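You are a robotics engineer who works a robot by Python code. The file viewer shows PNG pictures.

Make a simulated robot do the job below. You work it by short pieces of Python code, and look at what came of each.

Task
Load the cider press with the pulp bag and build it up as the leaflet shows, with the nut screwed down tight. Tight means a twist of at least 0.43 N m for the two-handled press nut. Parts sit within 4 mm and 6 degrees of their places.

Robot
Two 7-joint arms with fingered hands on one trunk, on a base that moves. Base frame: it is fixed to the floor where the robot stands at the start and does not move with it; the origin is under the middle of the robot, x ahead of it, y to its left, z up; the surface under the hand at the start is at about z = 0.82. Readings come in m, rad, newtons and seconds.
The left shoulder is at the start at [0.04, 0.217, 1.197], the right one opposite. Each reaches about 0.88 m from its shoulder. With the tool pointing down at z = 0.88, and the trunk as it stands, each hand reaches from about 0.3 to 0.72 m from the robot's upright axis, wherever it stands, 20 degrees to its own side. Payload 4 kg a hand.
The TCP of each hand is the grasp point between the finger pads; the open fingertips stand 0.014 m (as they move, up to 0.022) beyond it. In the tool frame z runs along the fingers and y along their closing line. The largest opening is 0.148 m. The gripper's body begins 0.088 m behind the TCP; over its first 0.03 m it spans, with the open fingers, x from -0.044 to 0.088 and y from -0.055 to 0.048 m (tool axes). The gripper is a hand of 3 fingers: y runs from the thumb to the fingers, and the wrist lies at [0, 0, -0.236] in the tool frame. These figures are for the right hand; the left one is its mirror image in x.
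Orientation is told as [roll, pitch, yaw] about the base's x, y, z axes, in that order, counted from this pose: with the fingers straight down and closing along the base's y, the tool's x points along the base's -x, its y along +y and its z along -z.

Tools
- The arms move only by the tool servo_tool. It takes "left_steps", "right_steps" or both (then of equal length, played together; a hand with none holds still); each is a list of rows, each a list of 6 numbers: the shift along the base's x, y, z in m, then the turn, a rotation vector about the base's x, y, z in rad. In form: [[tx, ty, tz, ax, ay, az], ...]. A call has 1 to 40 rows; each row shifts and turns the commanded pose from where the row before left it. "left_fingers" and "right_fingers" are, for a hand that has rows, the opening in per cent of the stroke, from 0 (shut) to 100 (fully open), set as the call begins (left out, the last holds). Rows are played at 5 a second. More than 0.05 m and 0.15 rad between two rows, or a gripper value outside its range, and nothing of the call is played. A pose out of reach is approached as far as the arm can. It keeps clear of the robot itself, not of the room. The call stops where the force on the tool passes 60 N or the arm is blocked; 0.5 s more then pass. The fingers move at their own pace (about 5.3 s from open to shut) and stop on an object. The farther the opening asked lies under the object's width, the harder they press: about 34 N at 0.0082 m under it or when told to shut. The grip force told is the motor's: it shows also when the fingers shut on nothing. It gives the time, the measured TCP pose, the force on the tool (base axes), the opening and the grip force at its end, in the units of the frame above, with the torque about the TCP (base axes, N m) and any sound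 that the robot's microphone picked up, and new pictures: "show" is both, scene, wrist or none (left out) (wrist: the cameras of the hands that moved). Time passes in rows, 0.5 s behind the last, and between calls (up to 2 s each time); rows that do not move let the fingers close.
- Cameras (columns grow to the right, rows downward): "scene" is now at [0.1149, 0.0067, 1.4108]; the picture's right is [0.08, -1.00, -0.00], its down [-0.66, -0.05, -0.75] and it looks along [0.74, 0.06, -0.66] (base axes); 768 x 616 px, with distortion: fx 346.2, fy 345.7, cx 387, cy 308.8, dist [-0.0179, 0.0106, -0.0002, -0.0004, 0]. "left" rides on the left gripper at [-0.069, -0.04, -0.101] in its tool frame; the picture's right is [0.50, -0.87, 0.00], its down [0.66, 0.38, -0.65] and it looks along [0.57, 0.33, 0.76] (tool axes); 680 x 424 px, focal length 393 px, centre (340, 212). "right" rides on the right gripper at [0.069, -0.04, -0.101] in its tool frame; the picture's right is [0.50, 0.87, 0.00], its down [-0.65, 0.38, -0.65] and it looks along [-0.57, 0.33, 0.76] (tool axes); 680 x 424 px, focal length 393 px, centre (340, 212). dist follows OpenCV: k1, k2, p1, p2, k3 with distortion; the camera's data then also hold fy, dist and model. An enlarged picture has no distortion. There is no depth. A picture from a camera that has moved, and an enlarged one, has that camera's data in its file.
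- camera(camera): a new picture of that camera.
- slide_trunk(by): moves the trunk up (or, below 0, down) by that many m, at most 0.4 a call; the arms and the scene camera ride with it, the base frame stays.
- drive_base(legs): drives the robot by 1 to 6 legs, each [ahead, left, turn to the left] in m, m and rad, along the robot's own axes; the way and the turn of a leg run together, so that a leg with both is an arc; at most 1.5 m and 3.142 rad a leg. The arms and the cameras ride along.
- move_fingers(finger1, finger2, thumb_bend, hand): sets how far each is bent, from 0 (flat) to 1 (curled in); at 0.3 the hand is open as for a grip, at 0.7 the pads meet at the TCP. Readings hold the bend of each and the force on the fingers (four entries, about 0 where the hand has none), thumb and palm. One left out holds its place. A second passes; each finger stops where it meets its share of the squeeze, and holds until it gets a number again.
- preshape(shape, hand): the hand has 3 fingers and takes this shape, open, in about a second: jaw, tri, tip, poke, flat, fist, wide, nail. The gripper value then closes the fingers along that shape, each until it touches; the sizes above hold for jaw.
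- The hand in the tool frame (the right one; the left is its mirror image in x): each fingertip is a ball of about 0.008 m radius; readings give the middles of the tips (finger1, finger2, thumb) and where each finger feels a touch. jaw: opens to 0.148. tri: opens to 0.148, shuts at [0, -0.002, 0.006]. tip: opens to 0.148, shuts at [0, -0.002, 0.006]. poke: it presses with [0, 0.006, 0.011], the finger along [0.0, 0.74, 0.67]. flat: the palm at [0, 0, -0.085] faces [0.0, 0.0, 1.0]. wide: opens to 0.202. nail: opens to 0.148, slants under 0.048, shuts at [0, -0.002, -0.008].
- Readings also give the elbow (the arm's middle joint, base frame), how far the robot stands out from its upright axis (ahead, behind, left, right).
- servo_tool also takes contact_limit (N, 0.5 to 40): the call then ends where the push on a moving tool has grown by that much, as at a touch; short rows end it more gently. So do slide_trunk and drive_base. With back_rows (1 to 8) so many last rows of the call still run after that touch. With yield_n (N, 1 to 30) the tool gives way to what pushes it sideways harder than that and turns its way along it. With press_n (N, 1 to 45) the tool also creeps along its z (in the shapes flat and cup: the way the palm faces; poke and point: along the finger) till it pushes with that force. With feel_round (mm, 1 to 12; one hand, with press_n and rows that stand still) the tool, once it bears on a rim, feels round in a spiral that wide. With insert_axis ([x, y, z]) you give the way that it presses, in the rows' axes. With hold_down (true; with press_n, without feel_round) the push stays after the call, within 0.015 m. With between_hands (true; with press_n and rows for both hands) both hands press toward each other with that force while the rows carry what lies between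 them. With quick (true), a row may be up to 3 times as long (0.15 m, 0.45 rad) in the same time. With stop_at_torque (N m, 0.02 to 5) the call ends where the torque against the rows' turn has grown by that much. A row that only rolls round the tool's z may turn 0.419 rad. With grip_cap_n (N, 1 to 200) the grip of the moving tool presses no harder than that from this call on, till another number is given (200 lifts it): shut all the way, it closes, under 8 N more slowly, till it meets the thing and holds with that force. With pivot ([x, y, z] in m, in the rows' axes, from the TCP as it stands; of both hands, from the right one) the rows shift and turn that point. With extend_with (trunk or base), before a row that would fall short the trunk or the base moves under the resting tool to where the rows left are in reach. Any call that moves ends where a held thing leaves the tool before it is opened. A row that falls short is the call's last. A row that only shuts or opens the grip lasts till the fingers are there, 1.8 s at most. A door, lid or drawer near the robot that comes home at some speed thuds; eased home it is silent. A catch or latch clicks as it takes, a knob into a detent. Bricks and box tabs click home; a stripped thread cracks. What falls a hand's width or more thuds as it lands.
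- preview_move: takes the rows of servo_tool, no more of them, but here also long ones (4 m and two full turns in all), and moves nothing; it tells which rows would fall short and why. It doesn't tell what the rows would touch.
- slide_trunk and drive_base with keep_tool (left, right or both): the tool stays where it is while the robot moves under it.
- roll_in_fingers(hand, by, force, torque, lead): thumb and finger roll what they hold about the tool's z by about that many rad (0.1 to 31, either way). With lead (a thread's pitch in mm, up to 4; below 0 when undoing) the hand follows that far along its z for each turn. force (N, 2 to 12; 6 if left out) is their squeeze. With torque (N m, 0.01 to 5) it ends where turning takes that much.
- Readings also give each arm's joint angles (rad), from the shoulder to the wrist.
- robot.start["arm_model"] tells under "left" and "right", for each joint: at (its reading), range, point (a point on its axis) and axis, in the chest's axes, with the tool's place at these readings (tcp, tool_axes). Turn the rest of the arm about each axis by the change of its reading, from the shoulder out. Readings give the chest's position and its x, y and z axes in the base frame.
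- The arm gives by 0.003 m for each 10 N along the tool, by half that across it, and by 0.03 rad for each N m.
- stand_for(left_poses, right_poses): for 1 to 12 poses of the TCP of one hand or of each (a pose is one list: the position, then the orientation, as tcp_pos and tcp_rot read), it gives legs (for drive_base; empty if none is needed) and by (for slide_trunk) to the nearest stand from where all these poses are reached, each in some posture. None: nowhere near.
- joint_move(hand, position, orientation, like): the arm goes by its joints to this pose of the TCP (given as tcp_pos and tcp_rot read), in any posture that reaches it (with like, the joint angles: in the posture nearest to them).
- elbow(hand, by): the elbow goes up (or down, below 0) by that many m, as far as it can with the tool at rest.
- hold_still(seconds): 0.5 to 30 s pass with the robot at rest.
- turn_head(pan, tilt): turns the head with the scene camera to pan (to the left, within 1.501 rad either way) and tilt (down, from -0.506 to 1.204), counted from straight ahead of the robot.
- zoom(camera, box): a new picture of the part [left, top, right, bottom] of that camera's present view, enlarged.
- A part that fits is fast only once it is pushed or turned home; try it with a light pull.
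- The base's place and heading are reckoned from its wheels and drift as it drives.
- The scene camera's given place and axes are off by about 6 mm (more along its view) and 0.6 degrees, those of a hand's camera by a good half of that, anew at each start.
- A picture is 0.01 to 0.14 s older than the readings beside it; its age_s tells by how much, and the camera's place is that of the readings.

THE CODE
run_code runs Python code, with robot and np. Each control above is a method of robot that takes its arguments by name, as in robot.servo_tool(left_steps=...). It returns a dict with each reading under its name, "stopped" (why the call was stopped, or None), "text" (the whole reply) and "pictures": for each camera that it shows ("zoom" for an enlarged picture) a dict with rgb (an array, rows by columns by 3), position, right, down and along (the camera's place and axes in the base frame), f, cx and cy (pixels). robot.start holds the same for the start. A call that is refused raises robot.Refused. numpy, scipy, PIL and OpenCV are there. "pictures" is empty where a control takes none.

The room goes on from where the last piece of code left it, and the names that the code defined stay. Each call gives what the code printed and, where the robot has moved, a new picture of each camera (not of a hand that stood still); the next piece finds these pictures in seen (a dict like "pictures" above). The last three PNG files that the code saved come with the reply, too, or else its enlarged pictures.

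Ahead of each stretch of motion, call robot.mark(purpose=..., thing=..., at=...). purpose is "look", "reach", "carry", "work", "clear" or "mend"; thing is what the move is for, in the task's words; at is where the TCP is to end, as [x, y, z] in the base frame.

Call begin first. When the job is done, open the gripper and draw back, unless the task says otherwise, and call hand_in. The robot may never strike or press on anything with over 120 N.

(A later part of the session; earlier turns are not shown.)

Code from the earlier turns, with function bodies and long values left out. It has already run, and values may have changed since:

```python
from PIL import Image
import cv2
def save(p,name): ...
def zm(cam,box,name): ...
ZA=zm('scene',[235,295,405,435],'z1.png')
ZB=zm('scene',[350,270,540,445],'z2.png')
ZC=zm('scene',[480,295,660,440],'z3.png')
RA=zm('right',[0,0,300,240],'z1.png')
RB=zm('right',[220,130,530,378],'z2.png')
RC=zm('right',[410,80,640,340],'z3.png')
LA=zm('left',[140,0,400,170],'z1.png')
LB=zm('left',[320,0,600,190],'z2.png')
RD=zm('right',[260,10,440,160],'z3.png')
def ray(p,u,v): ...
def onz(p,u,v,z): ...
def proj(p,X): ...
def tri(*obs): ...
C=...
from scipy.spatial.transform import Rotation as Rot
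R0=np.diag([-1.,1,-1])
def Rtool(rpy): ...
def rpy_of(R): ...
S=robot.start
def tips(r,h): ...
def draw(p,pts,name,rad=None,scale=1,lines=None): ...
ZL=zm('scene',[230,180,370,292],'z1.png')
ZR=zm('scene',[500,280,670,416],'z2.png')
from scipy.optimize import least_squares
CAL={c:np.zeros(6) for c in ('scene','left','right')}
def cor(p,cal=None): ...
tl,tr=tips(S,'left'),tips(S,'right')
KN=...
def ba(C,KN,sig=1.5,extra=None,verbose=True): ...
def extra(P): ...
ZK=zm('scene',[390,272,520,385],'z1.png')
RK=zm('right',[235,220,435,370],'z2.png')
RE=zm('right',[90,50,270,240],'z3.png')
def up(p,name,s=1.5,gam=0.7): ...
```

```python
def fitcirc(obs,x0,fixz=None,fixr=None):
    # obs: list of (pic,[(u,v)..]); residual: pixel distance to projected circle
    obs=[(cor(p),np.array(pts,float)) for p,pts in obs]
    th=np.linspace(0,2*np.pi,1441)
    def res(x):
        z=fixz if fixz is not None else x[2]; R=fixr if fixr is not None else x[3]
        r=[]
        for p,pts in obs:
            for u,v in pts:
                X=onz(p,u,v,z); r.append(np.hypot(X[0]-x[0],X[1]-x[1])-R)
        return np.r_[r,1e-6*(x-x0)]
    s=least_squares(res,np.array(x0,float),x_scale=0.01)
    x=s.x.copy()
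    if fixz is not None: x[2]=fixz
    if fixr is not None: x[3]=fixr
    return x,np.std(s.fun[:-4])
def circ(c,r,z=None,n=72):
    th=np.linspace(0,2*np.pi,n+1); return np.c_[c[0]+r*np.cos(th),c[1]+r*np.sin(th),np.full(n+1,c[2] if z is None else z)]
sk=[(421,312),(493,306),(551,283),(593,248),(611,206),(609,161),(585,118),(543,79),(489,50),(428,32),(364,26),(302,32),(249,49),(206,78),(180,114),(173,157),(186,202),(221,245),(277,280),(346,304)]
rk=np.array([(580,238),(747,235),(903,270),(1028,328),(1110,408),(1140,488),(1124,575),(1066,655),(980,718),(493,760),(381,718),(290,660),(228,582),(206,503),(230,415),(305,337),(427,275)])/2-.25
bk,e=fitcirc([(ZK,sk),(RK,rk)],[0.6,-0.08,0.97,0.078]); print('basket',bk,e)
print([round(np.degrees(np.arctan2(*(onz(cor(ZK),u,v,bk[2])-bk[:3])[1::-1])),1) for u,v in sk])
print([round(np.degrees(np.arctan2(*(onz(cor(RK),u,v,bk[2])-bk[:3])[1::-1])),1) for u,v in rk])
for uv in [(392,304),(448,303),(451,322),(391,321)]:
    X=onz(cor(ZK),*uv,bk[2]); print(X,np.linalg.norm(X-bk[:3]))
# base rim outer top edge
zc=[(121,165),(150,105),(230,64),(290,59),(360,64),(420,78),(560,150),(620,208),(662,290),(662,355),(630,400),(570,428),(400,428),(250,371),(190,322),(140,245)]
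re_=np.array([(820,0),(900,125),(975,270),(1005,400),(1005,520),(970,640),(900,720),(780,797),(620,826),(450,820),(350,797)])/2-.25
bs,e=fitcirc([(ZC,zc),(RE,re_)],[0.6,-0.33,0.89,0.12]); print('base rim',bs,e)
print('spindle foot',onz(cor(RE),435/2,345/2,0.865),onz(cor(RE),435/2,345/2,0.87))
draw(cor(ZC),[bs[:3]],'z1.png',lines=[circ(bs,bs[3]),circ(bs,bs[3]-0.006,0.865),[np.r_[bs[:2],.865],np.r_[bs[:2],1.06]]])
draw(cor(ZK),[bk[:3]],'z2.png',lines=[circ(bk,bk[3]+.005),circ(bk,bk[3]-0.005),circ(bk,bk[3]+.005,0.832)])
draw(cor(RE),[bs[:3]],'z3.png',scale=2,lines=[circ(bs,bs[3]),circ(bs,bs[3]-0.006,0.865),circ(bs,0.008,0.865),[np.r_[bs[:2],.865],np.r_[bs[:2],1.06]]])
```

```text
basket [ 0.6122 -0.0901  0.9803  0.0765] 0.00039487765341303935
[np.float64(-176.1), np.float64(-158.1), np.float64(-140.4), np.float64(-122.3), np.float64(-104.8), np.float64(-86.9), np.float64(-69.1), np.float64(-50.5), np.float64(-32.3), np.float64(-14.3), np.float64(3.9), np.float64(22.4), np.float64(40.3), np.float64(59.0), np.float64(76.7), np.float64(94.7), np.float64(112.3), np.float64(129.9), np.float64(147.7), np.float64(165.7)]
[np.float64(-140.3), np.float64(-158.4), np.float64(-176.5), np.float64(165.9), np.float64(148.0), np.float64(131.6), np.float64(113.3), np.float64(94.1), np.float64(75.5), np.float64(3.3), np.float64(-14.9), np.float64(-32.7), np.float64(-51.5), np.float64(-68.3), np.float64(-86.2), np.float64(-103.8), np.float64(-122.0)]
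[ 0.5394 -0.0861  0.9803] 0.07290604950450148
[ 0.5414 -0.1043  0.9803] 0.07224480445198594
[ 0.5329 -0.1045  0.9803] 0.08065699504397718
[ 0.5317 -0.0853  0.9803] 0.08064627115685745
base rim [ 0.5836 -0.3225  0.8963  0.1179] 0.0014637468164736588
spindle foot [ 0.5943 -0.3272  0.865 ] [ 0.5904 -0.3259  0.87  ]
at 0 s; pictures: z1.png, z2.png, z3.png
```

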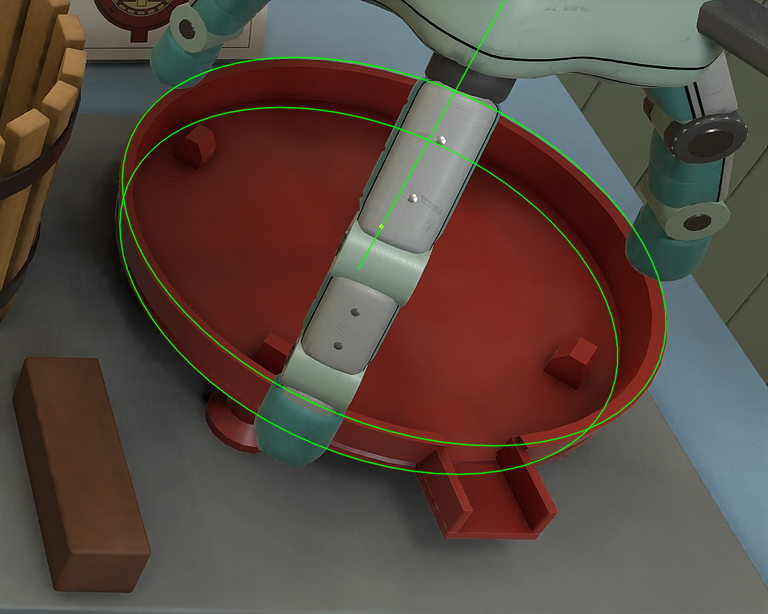

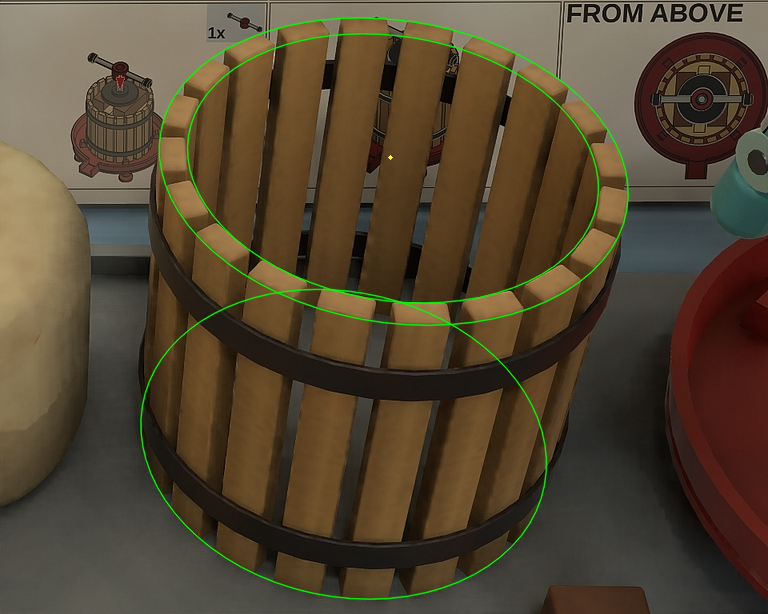

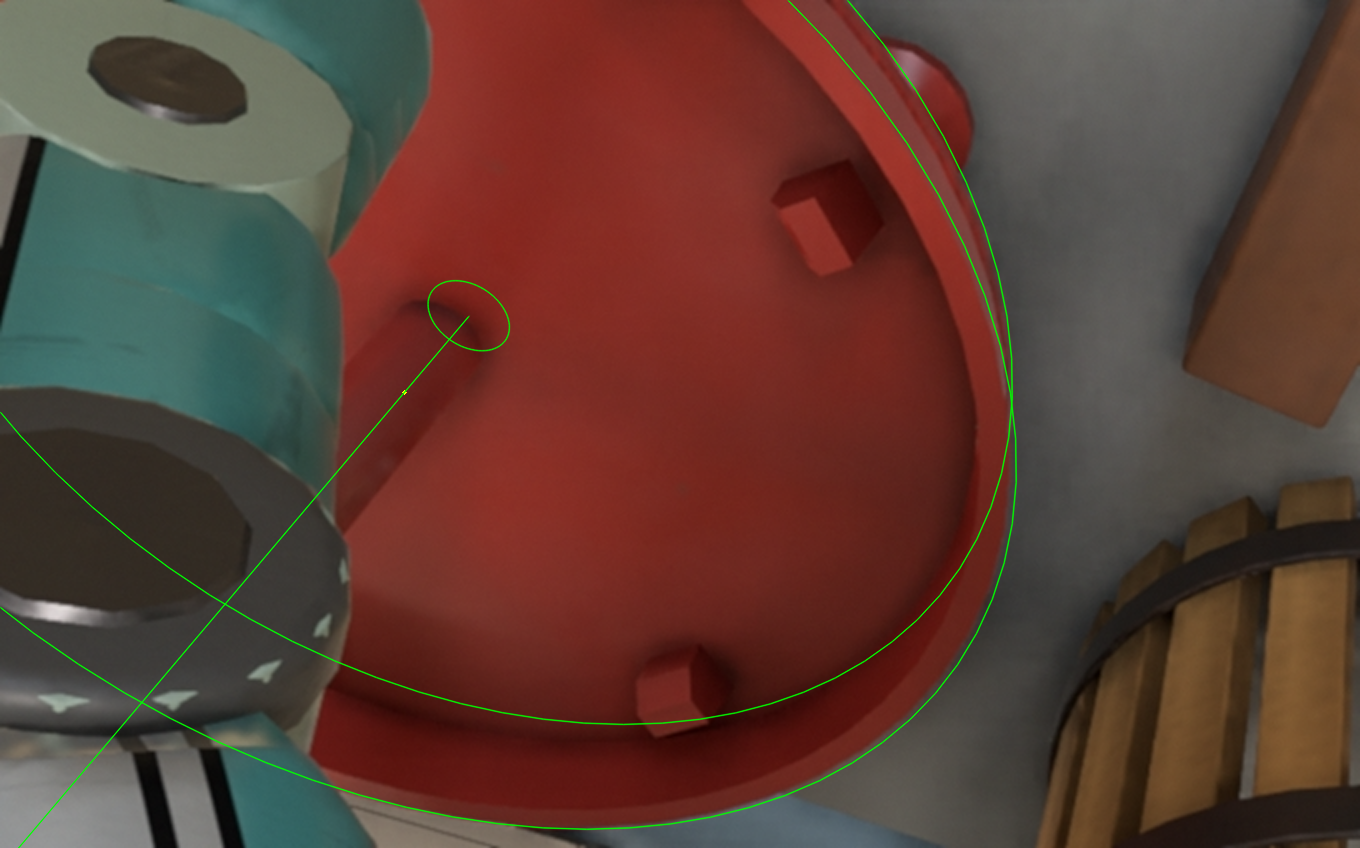

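```python
ZG=zm('scene',[315,288,425,376],'z1.png'); ZG['cam']='scene'
RG=zm('right',[400,215,540,360],'z2.png'); RG['cam']='right'; up(RG,'z2.png',2,0.9)
ZW=zm('scene',[278,322,388,402],'z3.png'); ZW['cam']='scene'; up(ZW,'z3.png',1,0.6)
```

```text
at 0 s; pictures: z1.png, z2.png, z3.png
```

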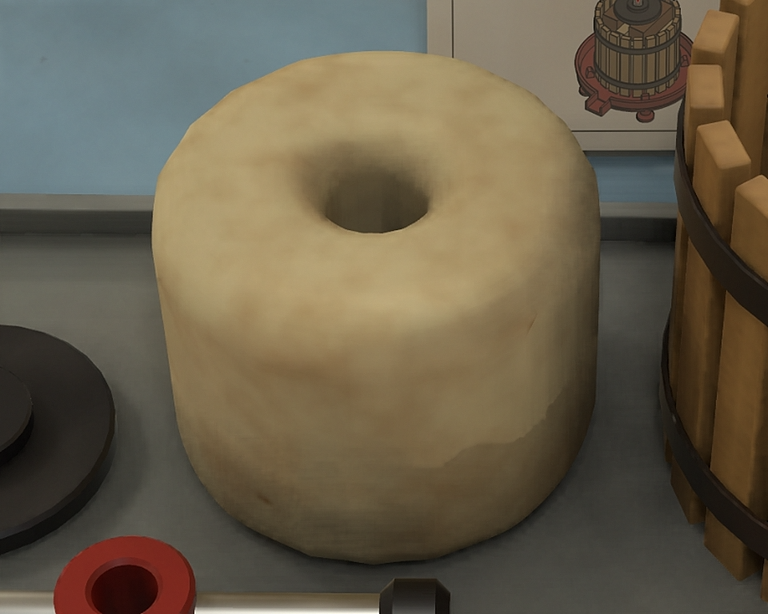

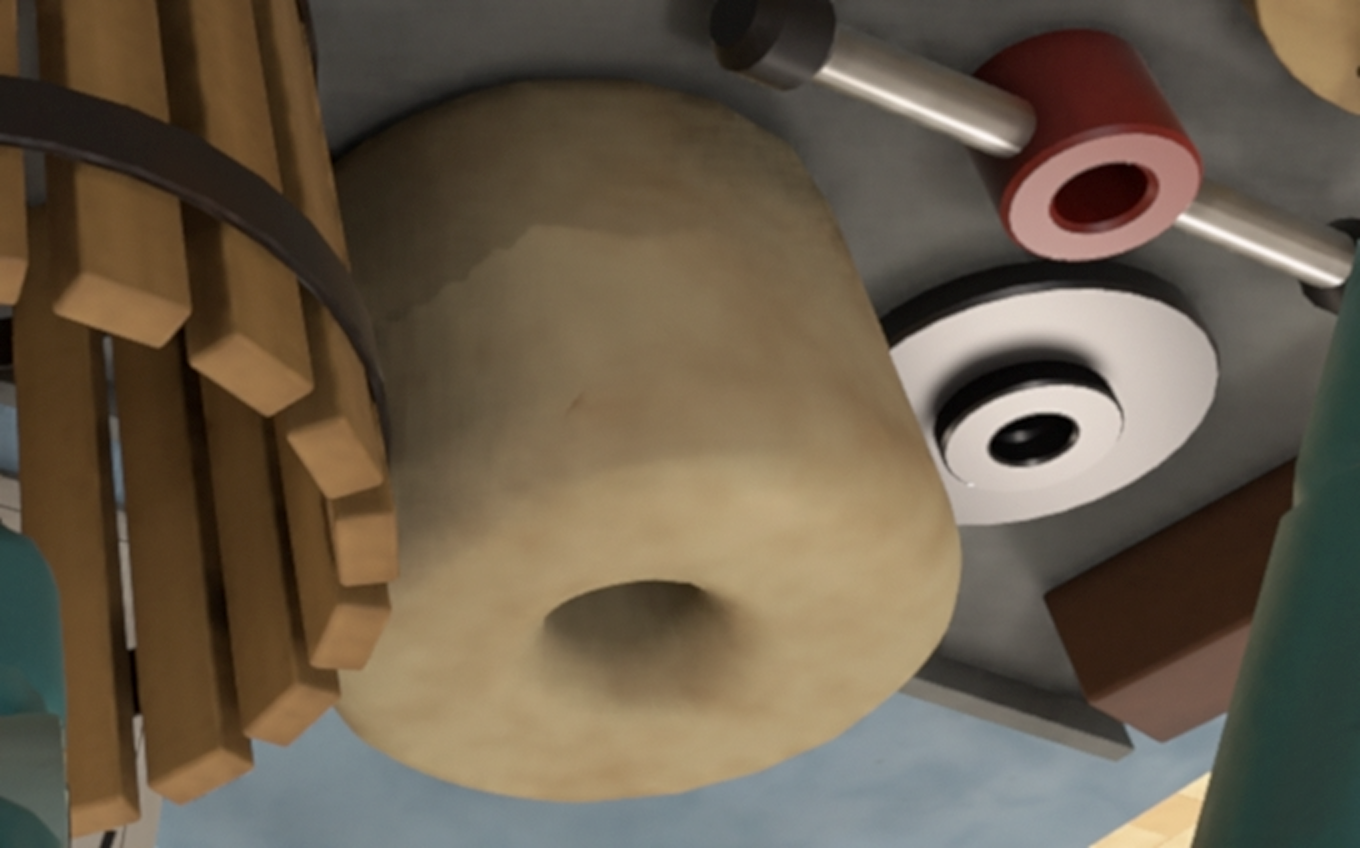

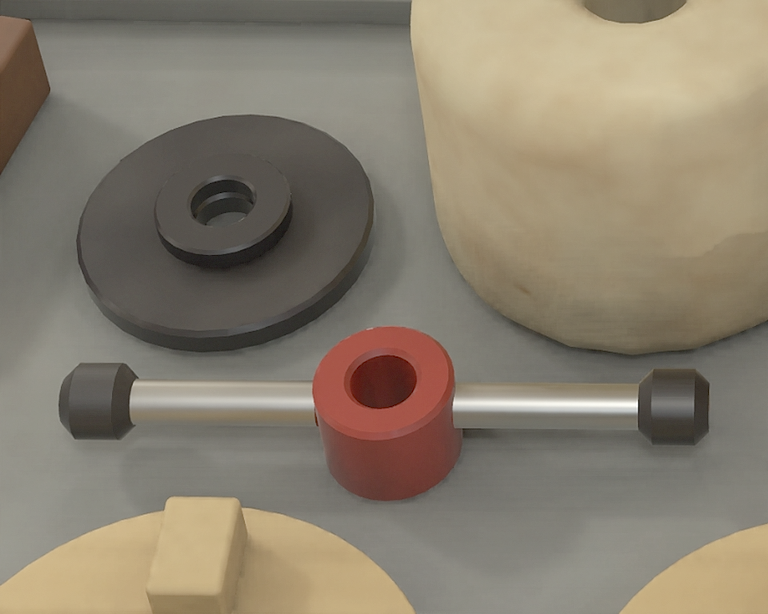

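```python
ZM=0.832
sg=[(153,225),(160,175),(190,125),(245,82),(310,58),(380,50),(450,59),(520,88),(570,130),(597,185),(600,260),(597,380),(585,440),(545,500),(470,548),(380,564),(300,555),(230,515),(185,452),(172,380),(160,300)]
rg=np.array([(340,155),(430,105),(560,79),(690,93),(790,145),(840,235),(900,380),(950,500),(960,580),(930,660),(830,740),(700,790),(580,801),(450,782),(350,722)])/2-.25
def bagres(x):
    r=[]
    for p,pts in ((cor(ZG),sg),(cor(RG),rg)):
        for u,v in pts:
            o,d=ray(p,u,v); t=np.linspace(0.3,0.95,2600); X=o+t[:,None]*d
            a=np.hypot(X[:,0]-x[0],X[:,1]-x[1])-(x[3]-x[4]); b=np.abs(X[:,2]-(x[2]+ZM)/2)-((x[2]-ZM)/2-x[4])
            sd=np.hypot(np.maximum(a,0),np.maximum(b,0))+np.minimum(np.maximum(a,b),0)-x[4]
            r.append(sd.min())
    return np.array(r)
s=least_squares(bagres,[0.61,0.085,0.935,0.06,0.015],x_scale=0.01,diff_step=1e-3); bag=s.x; print('bag',bag,s.fun.std())
print('hole',onz(cor(ZG),323,205,bag[2]-.008),onz(cor(ZG),431,203,bag[2]-.008))
print('washer disc',fitcirc([(ZW,[(78,243),(100,180),(170,128),(245,114),(320,130),(365,170),(373,210),(350,270),(290,320),(200,339),(120,315),(88,278)])],[.587,.209,.84,.04],fixz=0.840))
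print('washer boss',fitcirc([(ZW,[(155,212),(175,245),(220,255),(265,240),(291,200),(280,170)])],[.587,.209,.84,.02],fixz=0.848))
print('washer hole',fitcirc([(ZW,[(192,205),(223,178),(255,200),(222,226)])],[.587,.209,.84,.02],fixz=0.848))
print('nut top',fitcirc([(ZW,[(313,388),(335,345),(385,326),(435,343),(455,385),(432,425),(380,440),(333,425)])],[.51,.14,.84,.02],fixz=0.861))
print('nut hole',fitcirc([(ZW,[(350,382),(384,354),(417,381),(384,408)])],[.51,.14,.84,.02],fixz=0.861))
for n,uv in dict(endL=(59,400),endR=(709,406),kL=(132,402),kR=(639,406),bt=(550,384),bb=(550,429),kt=(674,369),kb=(674,445)).items(): print(n,onz(cor(ZW),*uv,0.851))
print('nut knobs',tri((cor(ZW),99,401),(cor(LB),76,184)),tri((cor(ZW),674,407),(cor(RB),529,154)))
ZP=zm('scene',[258,382,350,435],'z1.png'); ZP['cam']='scene'
ZQ=zm('scene',[352,382,444,435],'z2.png'); ZQ['cam']='scene'
LP=zm('left',[350,60,500,175],'z3.png'); LP['cam']='left'; up(LP,'z3.png',2,1)
```

```text
bag [0.6109 0.0801 0.935  0.0657 0.0113] 0.000599583108773671
hole [0.6068 0.0951 0.927 ] [0.6103 0.0637 0.927 ]
washer disc (array([0.5858, 0.2088, 0.84  , 0.0459]), np.float64(0.000516606289686598))
washer boss (array([0.586 , 0.2086, 0.848 , 0.0209]), np.float64(0.00014964162072351878))
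washer hole (array([0.5867, 0.2088, 0.848 , 0.0098]), np.float64(0.0001354725350525754))
nut top (array([0.5131, 0.1419, 0.861 , 0.02  ]), np.float64(0.0005860180241906721))
nut hole (array([0.5136, 0.1422, 0.861 , 0.0095]), np.float64(5.81395315516096e-07))
endL [0.5066 0.2362 0.851 ]
endR [0.5199 0.0503 0.851 ]
kL [0.5076 0.2152 0.851 ]
kR [0.5182 0.0702 0.851 ]
bt [0.5238 0.0967 0.851 ]
bb [0.5082 0.0944 0.851 ]
kt [0.532  0.0617 0.851 ]
kb [0.5057 0.0588 0.851 ]
nut knobs (array([0.5067, 0.2239, 0.8517]), array([0.0005, 0.0005])) (array([0.5192, 0.0603, 0.8507]), array([0.0003, 0.0003]))
at 0 s; pictures: z1.png, z2.png, z3.png
```

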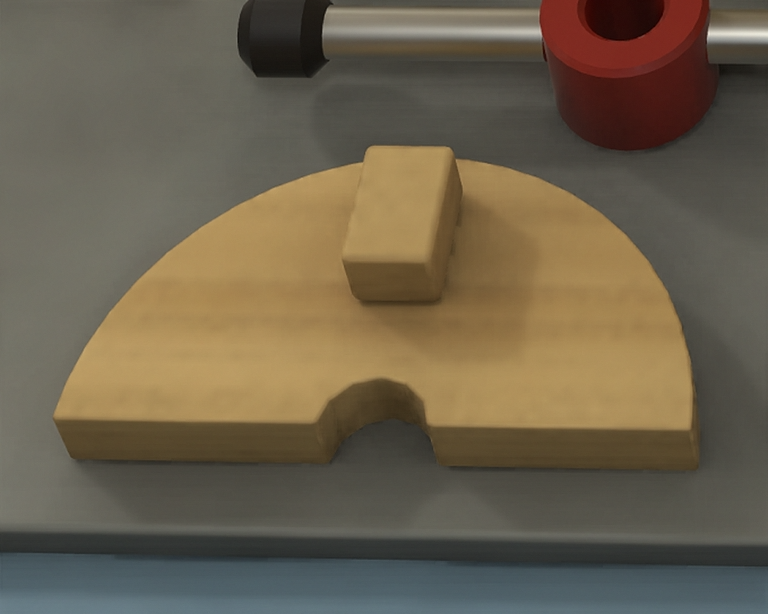

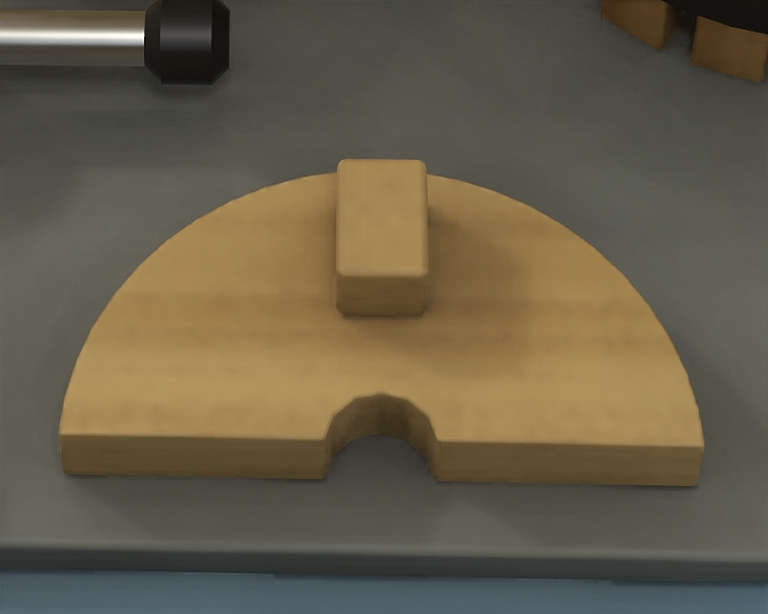

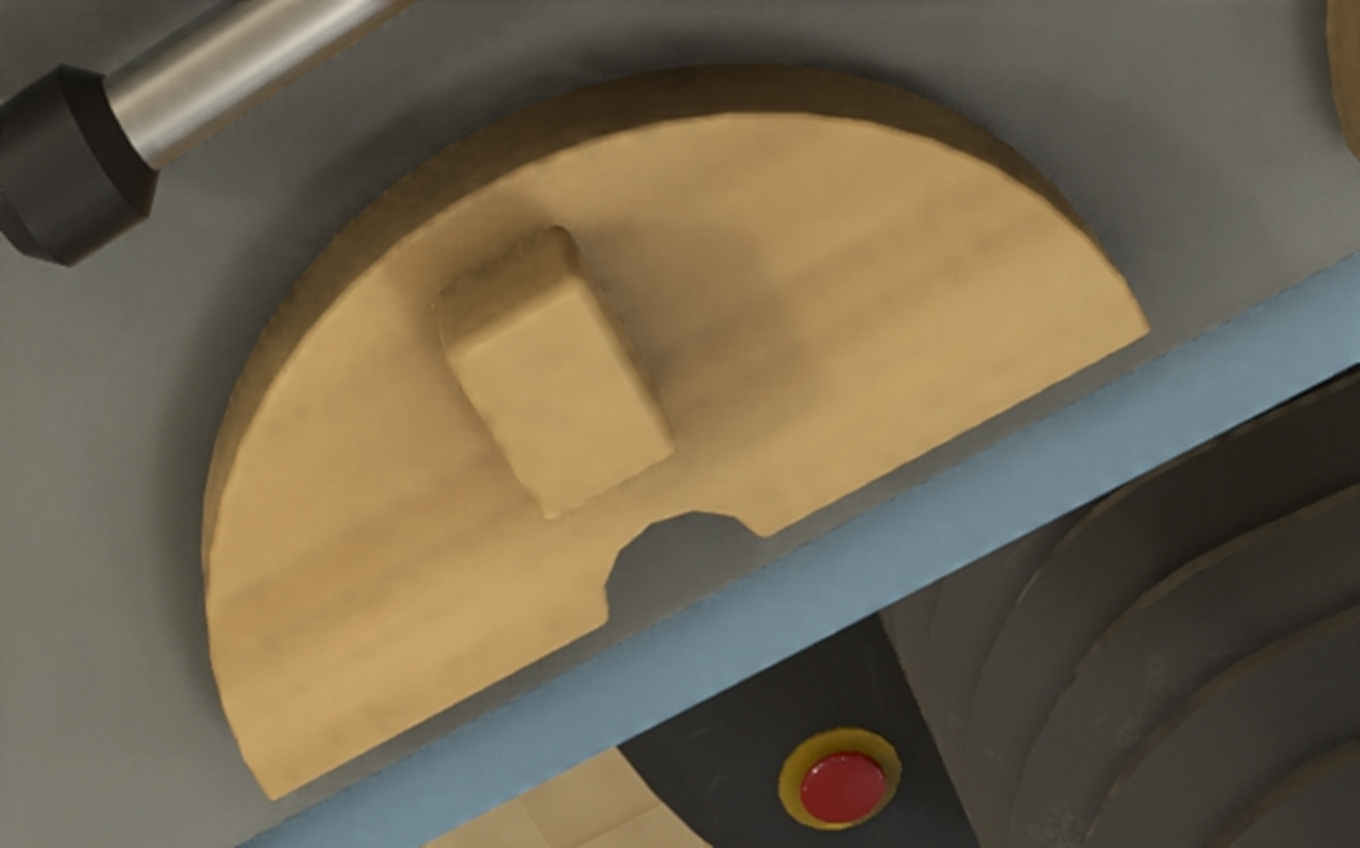

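```python
h=lambda u,v:(u/2-.25,v/2-.25)
for n,a,b in [('k NL',(342,261),(548,520)),('k NR',(431,263),(677,451)),('k FL',(367,146),(453,352)),('k FR',(452,147),(586,278)),('p L',(54,417),(274,799)),('p R',(694,430),(1149,329)),('notch L',(317,423),(608,621)),('notch R',(428,425),(765,537))]:
    print(n,*tri((cor(ZP),*a),(cor(LP),*h(*b))))
for n,a,z in [('k NL',(336,275),.865),('k NR',(428,277),.865),('k FL',(338,159),.865),('k FR',(426,160),.865),('p L',(61,433),.8485),('p R',(703,446),.8485),('notch L',(325,438),.8485),('notch R',(437,441),.8485),('notch',(381,393),.8485),('bot L',(64,472),ZM),('bot R',(697,485),ZM),('knob foot',(382,315),.8485)]:
    print(n,onz(cor(ZQ),*a,z))
print(fitcirc([(ZQ,[(61,430),(80,360),(130,275),(200,215),(300,178),(460,182),(560,225),(630,290),(680,365),(703,440)])],[.42,0,.85,.07],fixz=.8485))
sc=cor(S['pictures']['scene'])
print('leaflet foot',onz(sc,378,310,0.822),onz(sc,535,312,0.822))
print('table far',onz(sc,262,259,0.822),onz(sc,590,263,0.822),'near',onz(sc,240,453,0.822),onz(sc,640,458,0.822))
# shelf: front edge & back edge at assumed depth
for uv in [(400,138),(610,141),(400,98),(640,98),(400,55),(376,185),(551,185)]:
    o,d=ray(sc,*uv); print(uv,[np.round(o+d*(x-o[0])/d[0],3) for x in (0.7,0.75,0.8,0.85,0.9,0.95)])
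zm('scene',[130,0,730,300],'z1.png');
```

```text
k NL [0.4374 0.1888 0.866 ] [0.0002 0.0002]
k NR [0.4385 0.1696 0.8661] [0.0001 0.0001]
k FL [0.4662 0.1902 0.8672] [0.0008 0.0008]
k FR [0.4673 0.1711 0.8676] [0.0006 0.0006]
p L [0.4048 0.2456 0.8494] [0.0004 0.0004]
p R [0.4137 0.1087 0.8484] [0.0002 0.0002]
notch L [0.4083 0.1894 0.8491] [0. 0.]
notch R [0.4098 0.1652 0.8491] [0.0003 0.0003]
k NL [0.4488 0.0197 0.865 ]
k NR [ 0.4499 -0.0002  0.865 ]
k FL [0.4783 0.0214 0.865 ]
k FR [0.4797 0.0017 0.865 ]
p L [0.4159 0.0762 0.8485]
p R [ 0.4242 -0.0606  0.8485]
notch L [0.4194 0.0198 0.8485]
notch R [ 0.4207 -0.0041  0.8485]
notch [0.4309 0.0085 0.8485]
bot L [0.4158 0.0764 0.832 ]
bot R [ 0.4242 -0.0609  0.832 ]
knob foot [0.4498 0.0094 0.8485]
(array([0.4188, 0.008 , 0.8485, 0.0684]), np.float64(0.0003999117403624831))
leaflet foot [0.7445 0.0771 0.822 ] [ 0.7694 -0.3179  0.822 ]
table far [0.9417 0.4497 0.822 ] [ 1.0017 -0.5316  0.822 ] near [0.3568 0.2802 0.822 ] [ 0.4049 -0.415   0.822 ]
(400, 138) [array([0.7  , 0.029, 1.244]), array([0.75 , 0.031, 1.229]), array([0.8  , 0.034, 1.215]), array([0.85 , 0.036, 1.2  ]), array([0.9  , 0.039, 1.186]), array([0.95 , 0.041, 1.171])]
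(610, 141) [array([ 0.7  , -0.296,  1.248]), array([ 0.75 , -0.321,  1.234]), array([ 0.8  , -0.346,  1.22 ]), array([ 0.85 , -0.371,  1.205]), array([ 0.9  , -0.396,  1.191]), array([ 0.95 , -0.421,  1.177])]
(400, 98) [array([0.7 , 0.03, 1.3 ]), array([0.75 , 0.033, 1.29 ]), array([0.8  , 0.035, 1.281]), array([0.85 , 0.038, 1.271]), array([0.9  , 0.04 , 1.261]), array([0.95 , 0.043, 1.251])]
(640, 98) [array([ 0.7  , -0.313,  1.306]), array([ 0.75 , -0.34 ,  1.297]), array([ 0.8  , -0.366,  1.287]), array([ 0.85 , -0.392,  1.278]), array([ 0.9  , -0.419,  1.269]), array([ 0.95 , -0.445,  1.259])]
(400, 55) [array([0.7  , 0.031, 1.353]), array([0.75 , 0.034, 1.348]), array([0.8  , 0.037, 1.342]), array([0.85 , 0.039, 1.337]), array([0.9  , 0.042, 1.331]), array([0.95 , 0.045, 1.326])]
(376, 185) [array([0.7  , 0.069, 1.165]), array([0.75 , 0.075, 1.144]), array([0.8  , 0.081, 1.123]), array([0.85 , 0.087, 1.101]), array([0.9  , 0.093, 1.08 ]), array([0.95 , 0.099, 1.059])]
(551, 185) [array([ 0.7  , -0.229,  1.176]), array([ 0.75 , -0.249,  1.155]), array([ 0.8  , -0.268,  1.135]), array([ 0.85 , -0.287,  1.115]), array([ 0.9  , -0.307,  1.095]), array([ 0.95 , -0.326,  1.074])]
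at 0 s; pictures: z1.png
```

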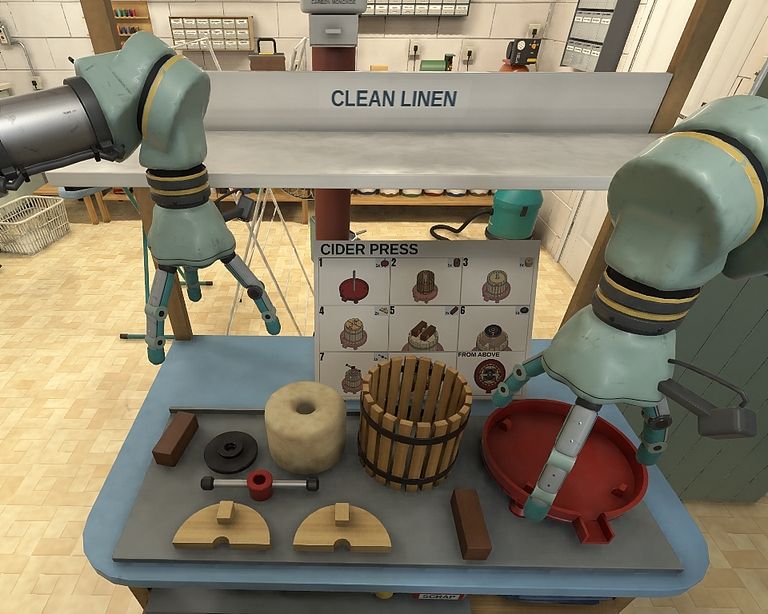

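```python
def onplane(p,u,v,n,c):
    o,d=ray(p,u,v); n=np.array(n,float); return o+d*((c-o@n)/(d@n))
T=np.array(S['left_tcp_pos'])
for n,uv,x in [('root',(428,102),.5674),('knuckle',(537,257),.555),('distal',(598,356),.557),('tip',(624,408),.5674),('tipL',(592,405),.5674),('tipR',(654,398),.5674)]:
    print(n,onplane(cor(ZL),*uv,[1,0,0],x)-T)
ZS=zm('scene',[130,0,730,300],'z1.png'); ZS['cam']='scene'
c=cor(ZS)
post=onz(c,181,340,0.822); print('post foot',post)
a=np.radians(3.7); n=np.array([np.cos(a),np.sin(a),0])
for off in (-0.02,0,0.02):
    B=onplane(c,420,131,n,post@n+off); print('back',B,'front',onz(c,420,175,B[2]),onz(c,600,177,B[2]),onz(c,60,172,B[2]))
def pose(r,h): return np.array(r[h+'_tcp_pos']),Rtool(r[h+'_tcp_rot'])
p0=np.array(S['right_tcp_pos'])
W=[p0,[.612,-.09,1.03],[.612,-.09,.972],[.60,-.12,1.24],[.592,-.327,1.24],[.592,-.327,1.0]]
rows=[list(np.array(b)-np.array(a))+[0,0,0] for a,b in zip(W,W[1:])]
print(robot.preview_move(right_steps=rows)['text'])
```

```text
root [ 0.     -0.0391  0.0872]
knuckle [-0.0124 -0.0664  0.05  ]
distal [-0.0104 -0.0796  0.0183]
tip [ 0.     -0.0831 -0.0058]
tipL [ 0.     -0.0736 -0.0052]
tipR [ 0.     -0.0923 -0.0018]
post foot [0.924  0.4155 0.822 ]
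back [ 0.936  -0.0796  1.253 ] front [ 0.6976 -0.0633  1.253 ] [ 0.7066 -0.2804  1.253 ] [0.6748 0.3861 1.253 ]
back [ 0.9561 -0.0815  1.249 ] front [ 0.712  -0.0648  1.249 ] [ 0.7212 -0.2872  1.249 ] [0.6886 0.3954 1.249 ]
back [ 0.9763 -0.0834  1.245 ] front [ 0.7264 -0.0664  1.245 ] [ 0.7358 -0.294   1.245 ] [0.7025 0.4048 1.245 ]
every row is in reach
right fingertips at the last pose, as now bent (base frame): [[0.519, -0.285, 0.995], [0.661, -0.285, 0.995], [0.59, -0.408, 0.995]]
at 0 s; pictures: scene, z1.png
```

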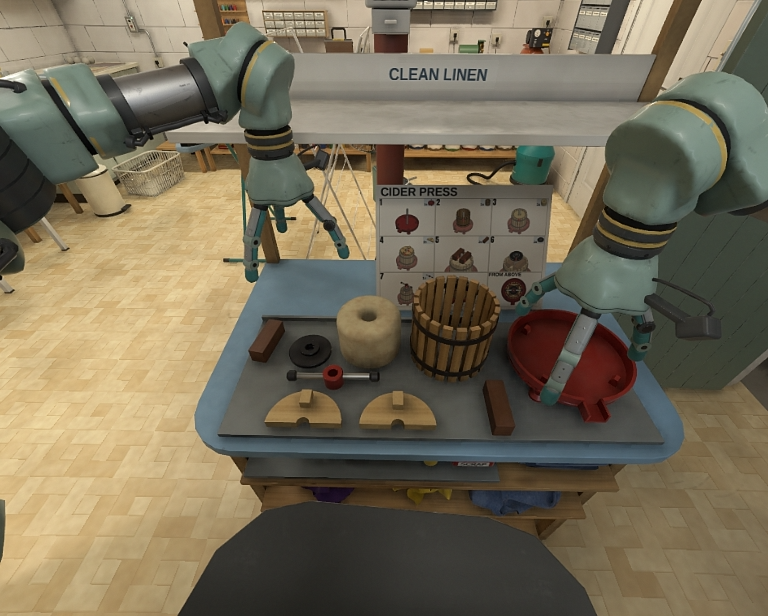

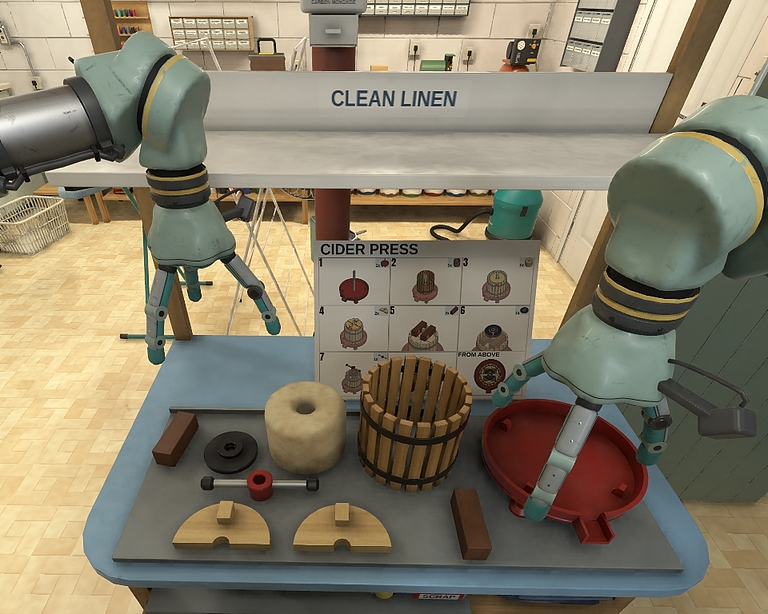

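```python
from scipy.ndimage import gaussian_filter1d
from scipy.spatial.transform import Slerp
LAST=S
def keep(r):
    global LAST
    if 'right_tcp_pos' in r: LAST=r
    return r
def brief(r,h):
    keep(r)
    print('t',r['t'],'stopped',r['stopped'])
    for k in ('tcp_pos','tcp_rot','ft_force','moment','opening','gripper_force','bend','finger forces','fingertips','joint angles','elbow'):
        print(' ',k,r.get(h+'_'+k))
    ex=[l for l in r['text'].split('\n') if not l.startswith(('left_','right_','t:','trunk travel','robot x','stands out','chest','head pan'))]
    ex+=[l for l in r['text'].split('\n') if l.startswith(h+'_') and l.split(':')[0][len(h)+1:] not in ('tcp_pos','tcp_rot','ft_force','moment','opening','gripper_force','bend','finger forces','fingertips','joint angles','elbow','shape')]
    if ex: print('  |',' | '.join(ex))
    return r
def plan(h,wps,v=0.04,w=0.13,blend=0.03,start=None,n=None):
    # wps: [x,y,z,yaw] or [x,y,z,roll,pitch,yaw]; yaw is unwrapped near the start reading unless start is given
    if start is None: start=np.r_[LAST[h+'_tcp_pos'],LAST[h+'_tcp_rot']]
    start=np.array(start,float)
    if h in YAW: start[5]+=2*np.pi*np.round((YAW[h]-start[5])/(2*np.pi))
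    Q=[start]+[np.array(q if len(q)==6 else [q[0],q[1],q[2],0,0,q[3]],float) for q in wps]
    Q=np.array(Q)
    seg=np.array([max(np.linalg.norm(b[:3]-a[:3])/v,np.linalg.norm(b[3:]-a[3:])/w,1e-6) for a,b in zip(Q,Q[1:])])
    s=np.r_[0,np.cumsum(seg)]; ds=0.02
    sig=max(blend/v,0.3); pad=2.2*sig
    t=np.arange(-pad,s[-1]+pad+ds,ds)
    D=np.array([np.interp(t,s,Q[:,i]) for i in range(6)]).T
    D=gaussian_filter1d(D,sig/ds,axis=0,mode='nearest',truncate=2.2); D[0]=Q[0]; D[-1]=Q[-1]
    N=n or int(np.ceil(t[-1]-t[0]))
    idx=np.linspace(0,len(t)-1,N+1)
    E=np.array([np.interp(idx,np.arange(len(t)),D[:,i]) for i in range(6)]).T
    rows=[]
    for a,b in zip(E,E[1:]):
        dr=(Rot.from_euler('xyz',b[3:])*Rot.from_euler('xyz',a[3:]).inv()).as_rotvec()
        rows.append([float(x) for x in np.r_[b[:3]-a[:3],dr]])
    return rows,E
YAW={'left':0.,'right':0.}
def go(h,wps,fingers=None,v=0.04,w=0.13,blend=0.03,hold=0,quiet=False,**kw):
    rows,E=plan(h,wps,v,w,blend); rows+= [[0.]*6]*hold
    while rows:
        a={h+'_steps':rows[:40]}; rows=rows[40:]
        if fingers is not None: a[h+'_fingers']=fingers
        r=keep(robot.servo_tool(**a,**kw))
        if r['stopped']: break
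    YAW[h]=E[-1][5]
    if not quiet or r['stopped']: brief(r,h)
    return r
def zc(cam,box,name=None,s=1,gam=1):
    p=robot.zoom(camera=cam,box=[int(round(b)) for b in box])['pictures']['zoom']; p['cam']=cam
    if name: up(p,name,s,gam)
    return p
def shot(cam):
    p=robot.camera(camera=cam)['pictures'][cam]; p['cam']=cam; return p
robot.mark(purpose='reach',thing='basket',at=[0.612,-0.090,0.970])
brief(robot.preshape(shape='wide',hand='right'),'right')
r=go('right',[[0.56,-0.10,1.07,0],[0.6122,-0.0901,1.02,0]])
```

```text
t 0.9 stopped None
  tcp_pos [0.4062, -0.2022, 1.0929]
  tcp_rot [0.001, 0.001, 0.0]
  ft_force [0.0, 0.0, -0.2]
  moment [0.01, 0.01, 0.02]
  opening 0.202
  gripper_force 0.1
  bend [0.05, 0.05, 0.0]
  finger forces [0.1, 0.1, 0.1, 0.0, 0.1, 0.0]
  fingertips [[0.0953, 0.0545, -0.0108], [-0.0954, 0.0549, -0.0119], [-0.0007, -0.1091, -0.0137]]
  joint angles [1.717, 0.782, -1.288, 2.08, -2.157, 2.347, 2.053]
  elbow [0.3142, -0.4549, 1.2454]
t 4.2 stopped None
  tcp_pos [0.6108, -0.0873, 1.0207]
  tcp_rot [0.001, 0.001, 0.0]
  ft_force [0.2, 0.2, 0.4]
  moment [0.0, 0.01, 0.0]
  opening 0.2014
  gripper_force 0.0
  bend [0.05, 0.05, 0.0]
  finger forces [0.0, 0.1, 0.1, 0.0, 0.0, 0.1]
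  fingertips [[0.0949, 0.055, -0.0122], [-0.0952, 0.0552, -0.0113], [-0.0007, -0.1091, -0.0137]]
  joint angles [1.644, 0.248, -1.485, 1.101, -2.267, 2.089, 1.716]
  elbow [0.3991, -0.2804, 1.2276]
  | right joints allow a turn about the tool's z of: [1.571, -4.712]
at 4 s; pictures: scene, right
```

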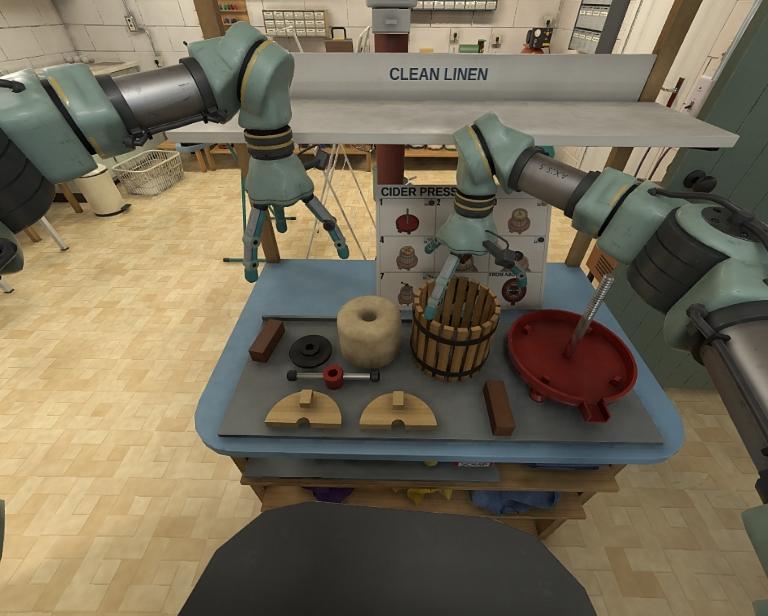

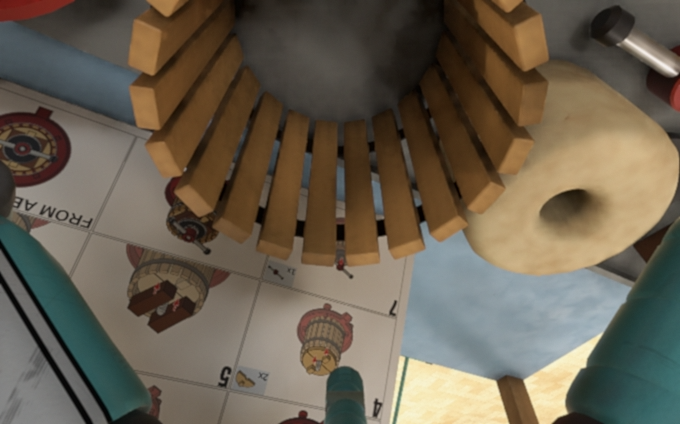

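```python
r=robot.camera(camera='right'); print(r['text'][:1500]); R1=r['pictures']['right']; R1['cam']='right'
ZD=zc('scene',[495,300,650,430],'z1.png',1.5,0.8)
ZE=zc('scene',[545,268,645,365],'z2.png',1.5,0.8)
pts=[bk[:3]+bk[3]*np.array([np.cos(t),np.sin(t),0]) for t in np.radians(3.8+18*np.arange(20))]
draw(cor(R1),pts,'z3.png',scale=2,lines=[circ(bk,0.0722),circ(bk,0.0807),circ(bk,0.0722,ZM),circ(bag,0.0657,bag[2]-.011),circ(bag,0.0155,bag[2]-.011)])
print(ZD['position'],ZD['along'])
```

```text
taken
[0.1159 0.0078 1.4107] [ 0.7446  0.0597 -0.6649]
at 4 s; pictures: z1.png, z2.png, z3.png
```

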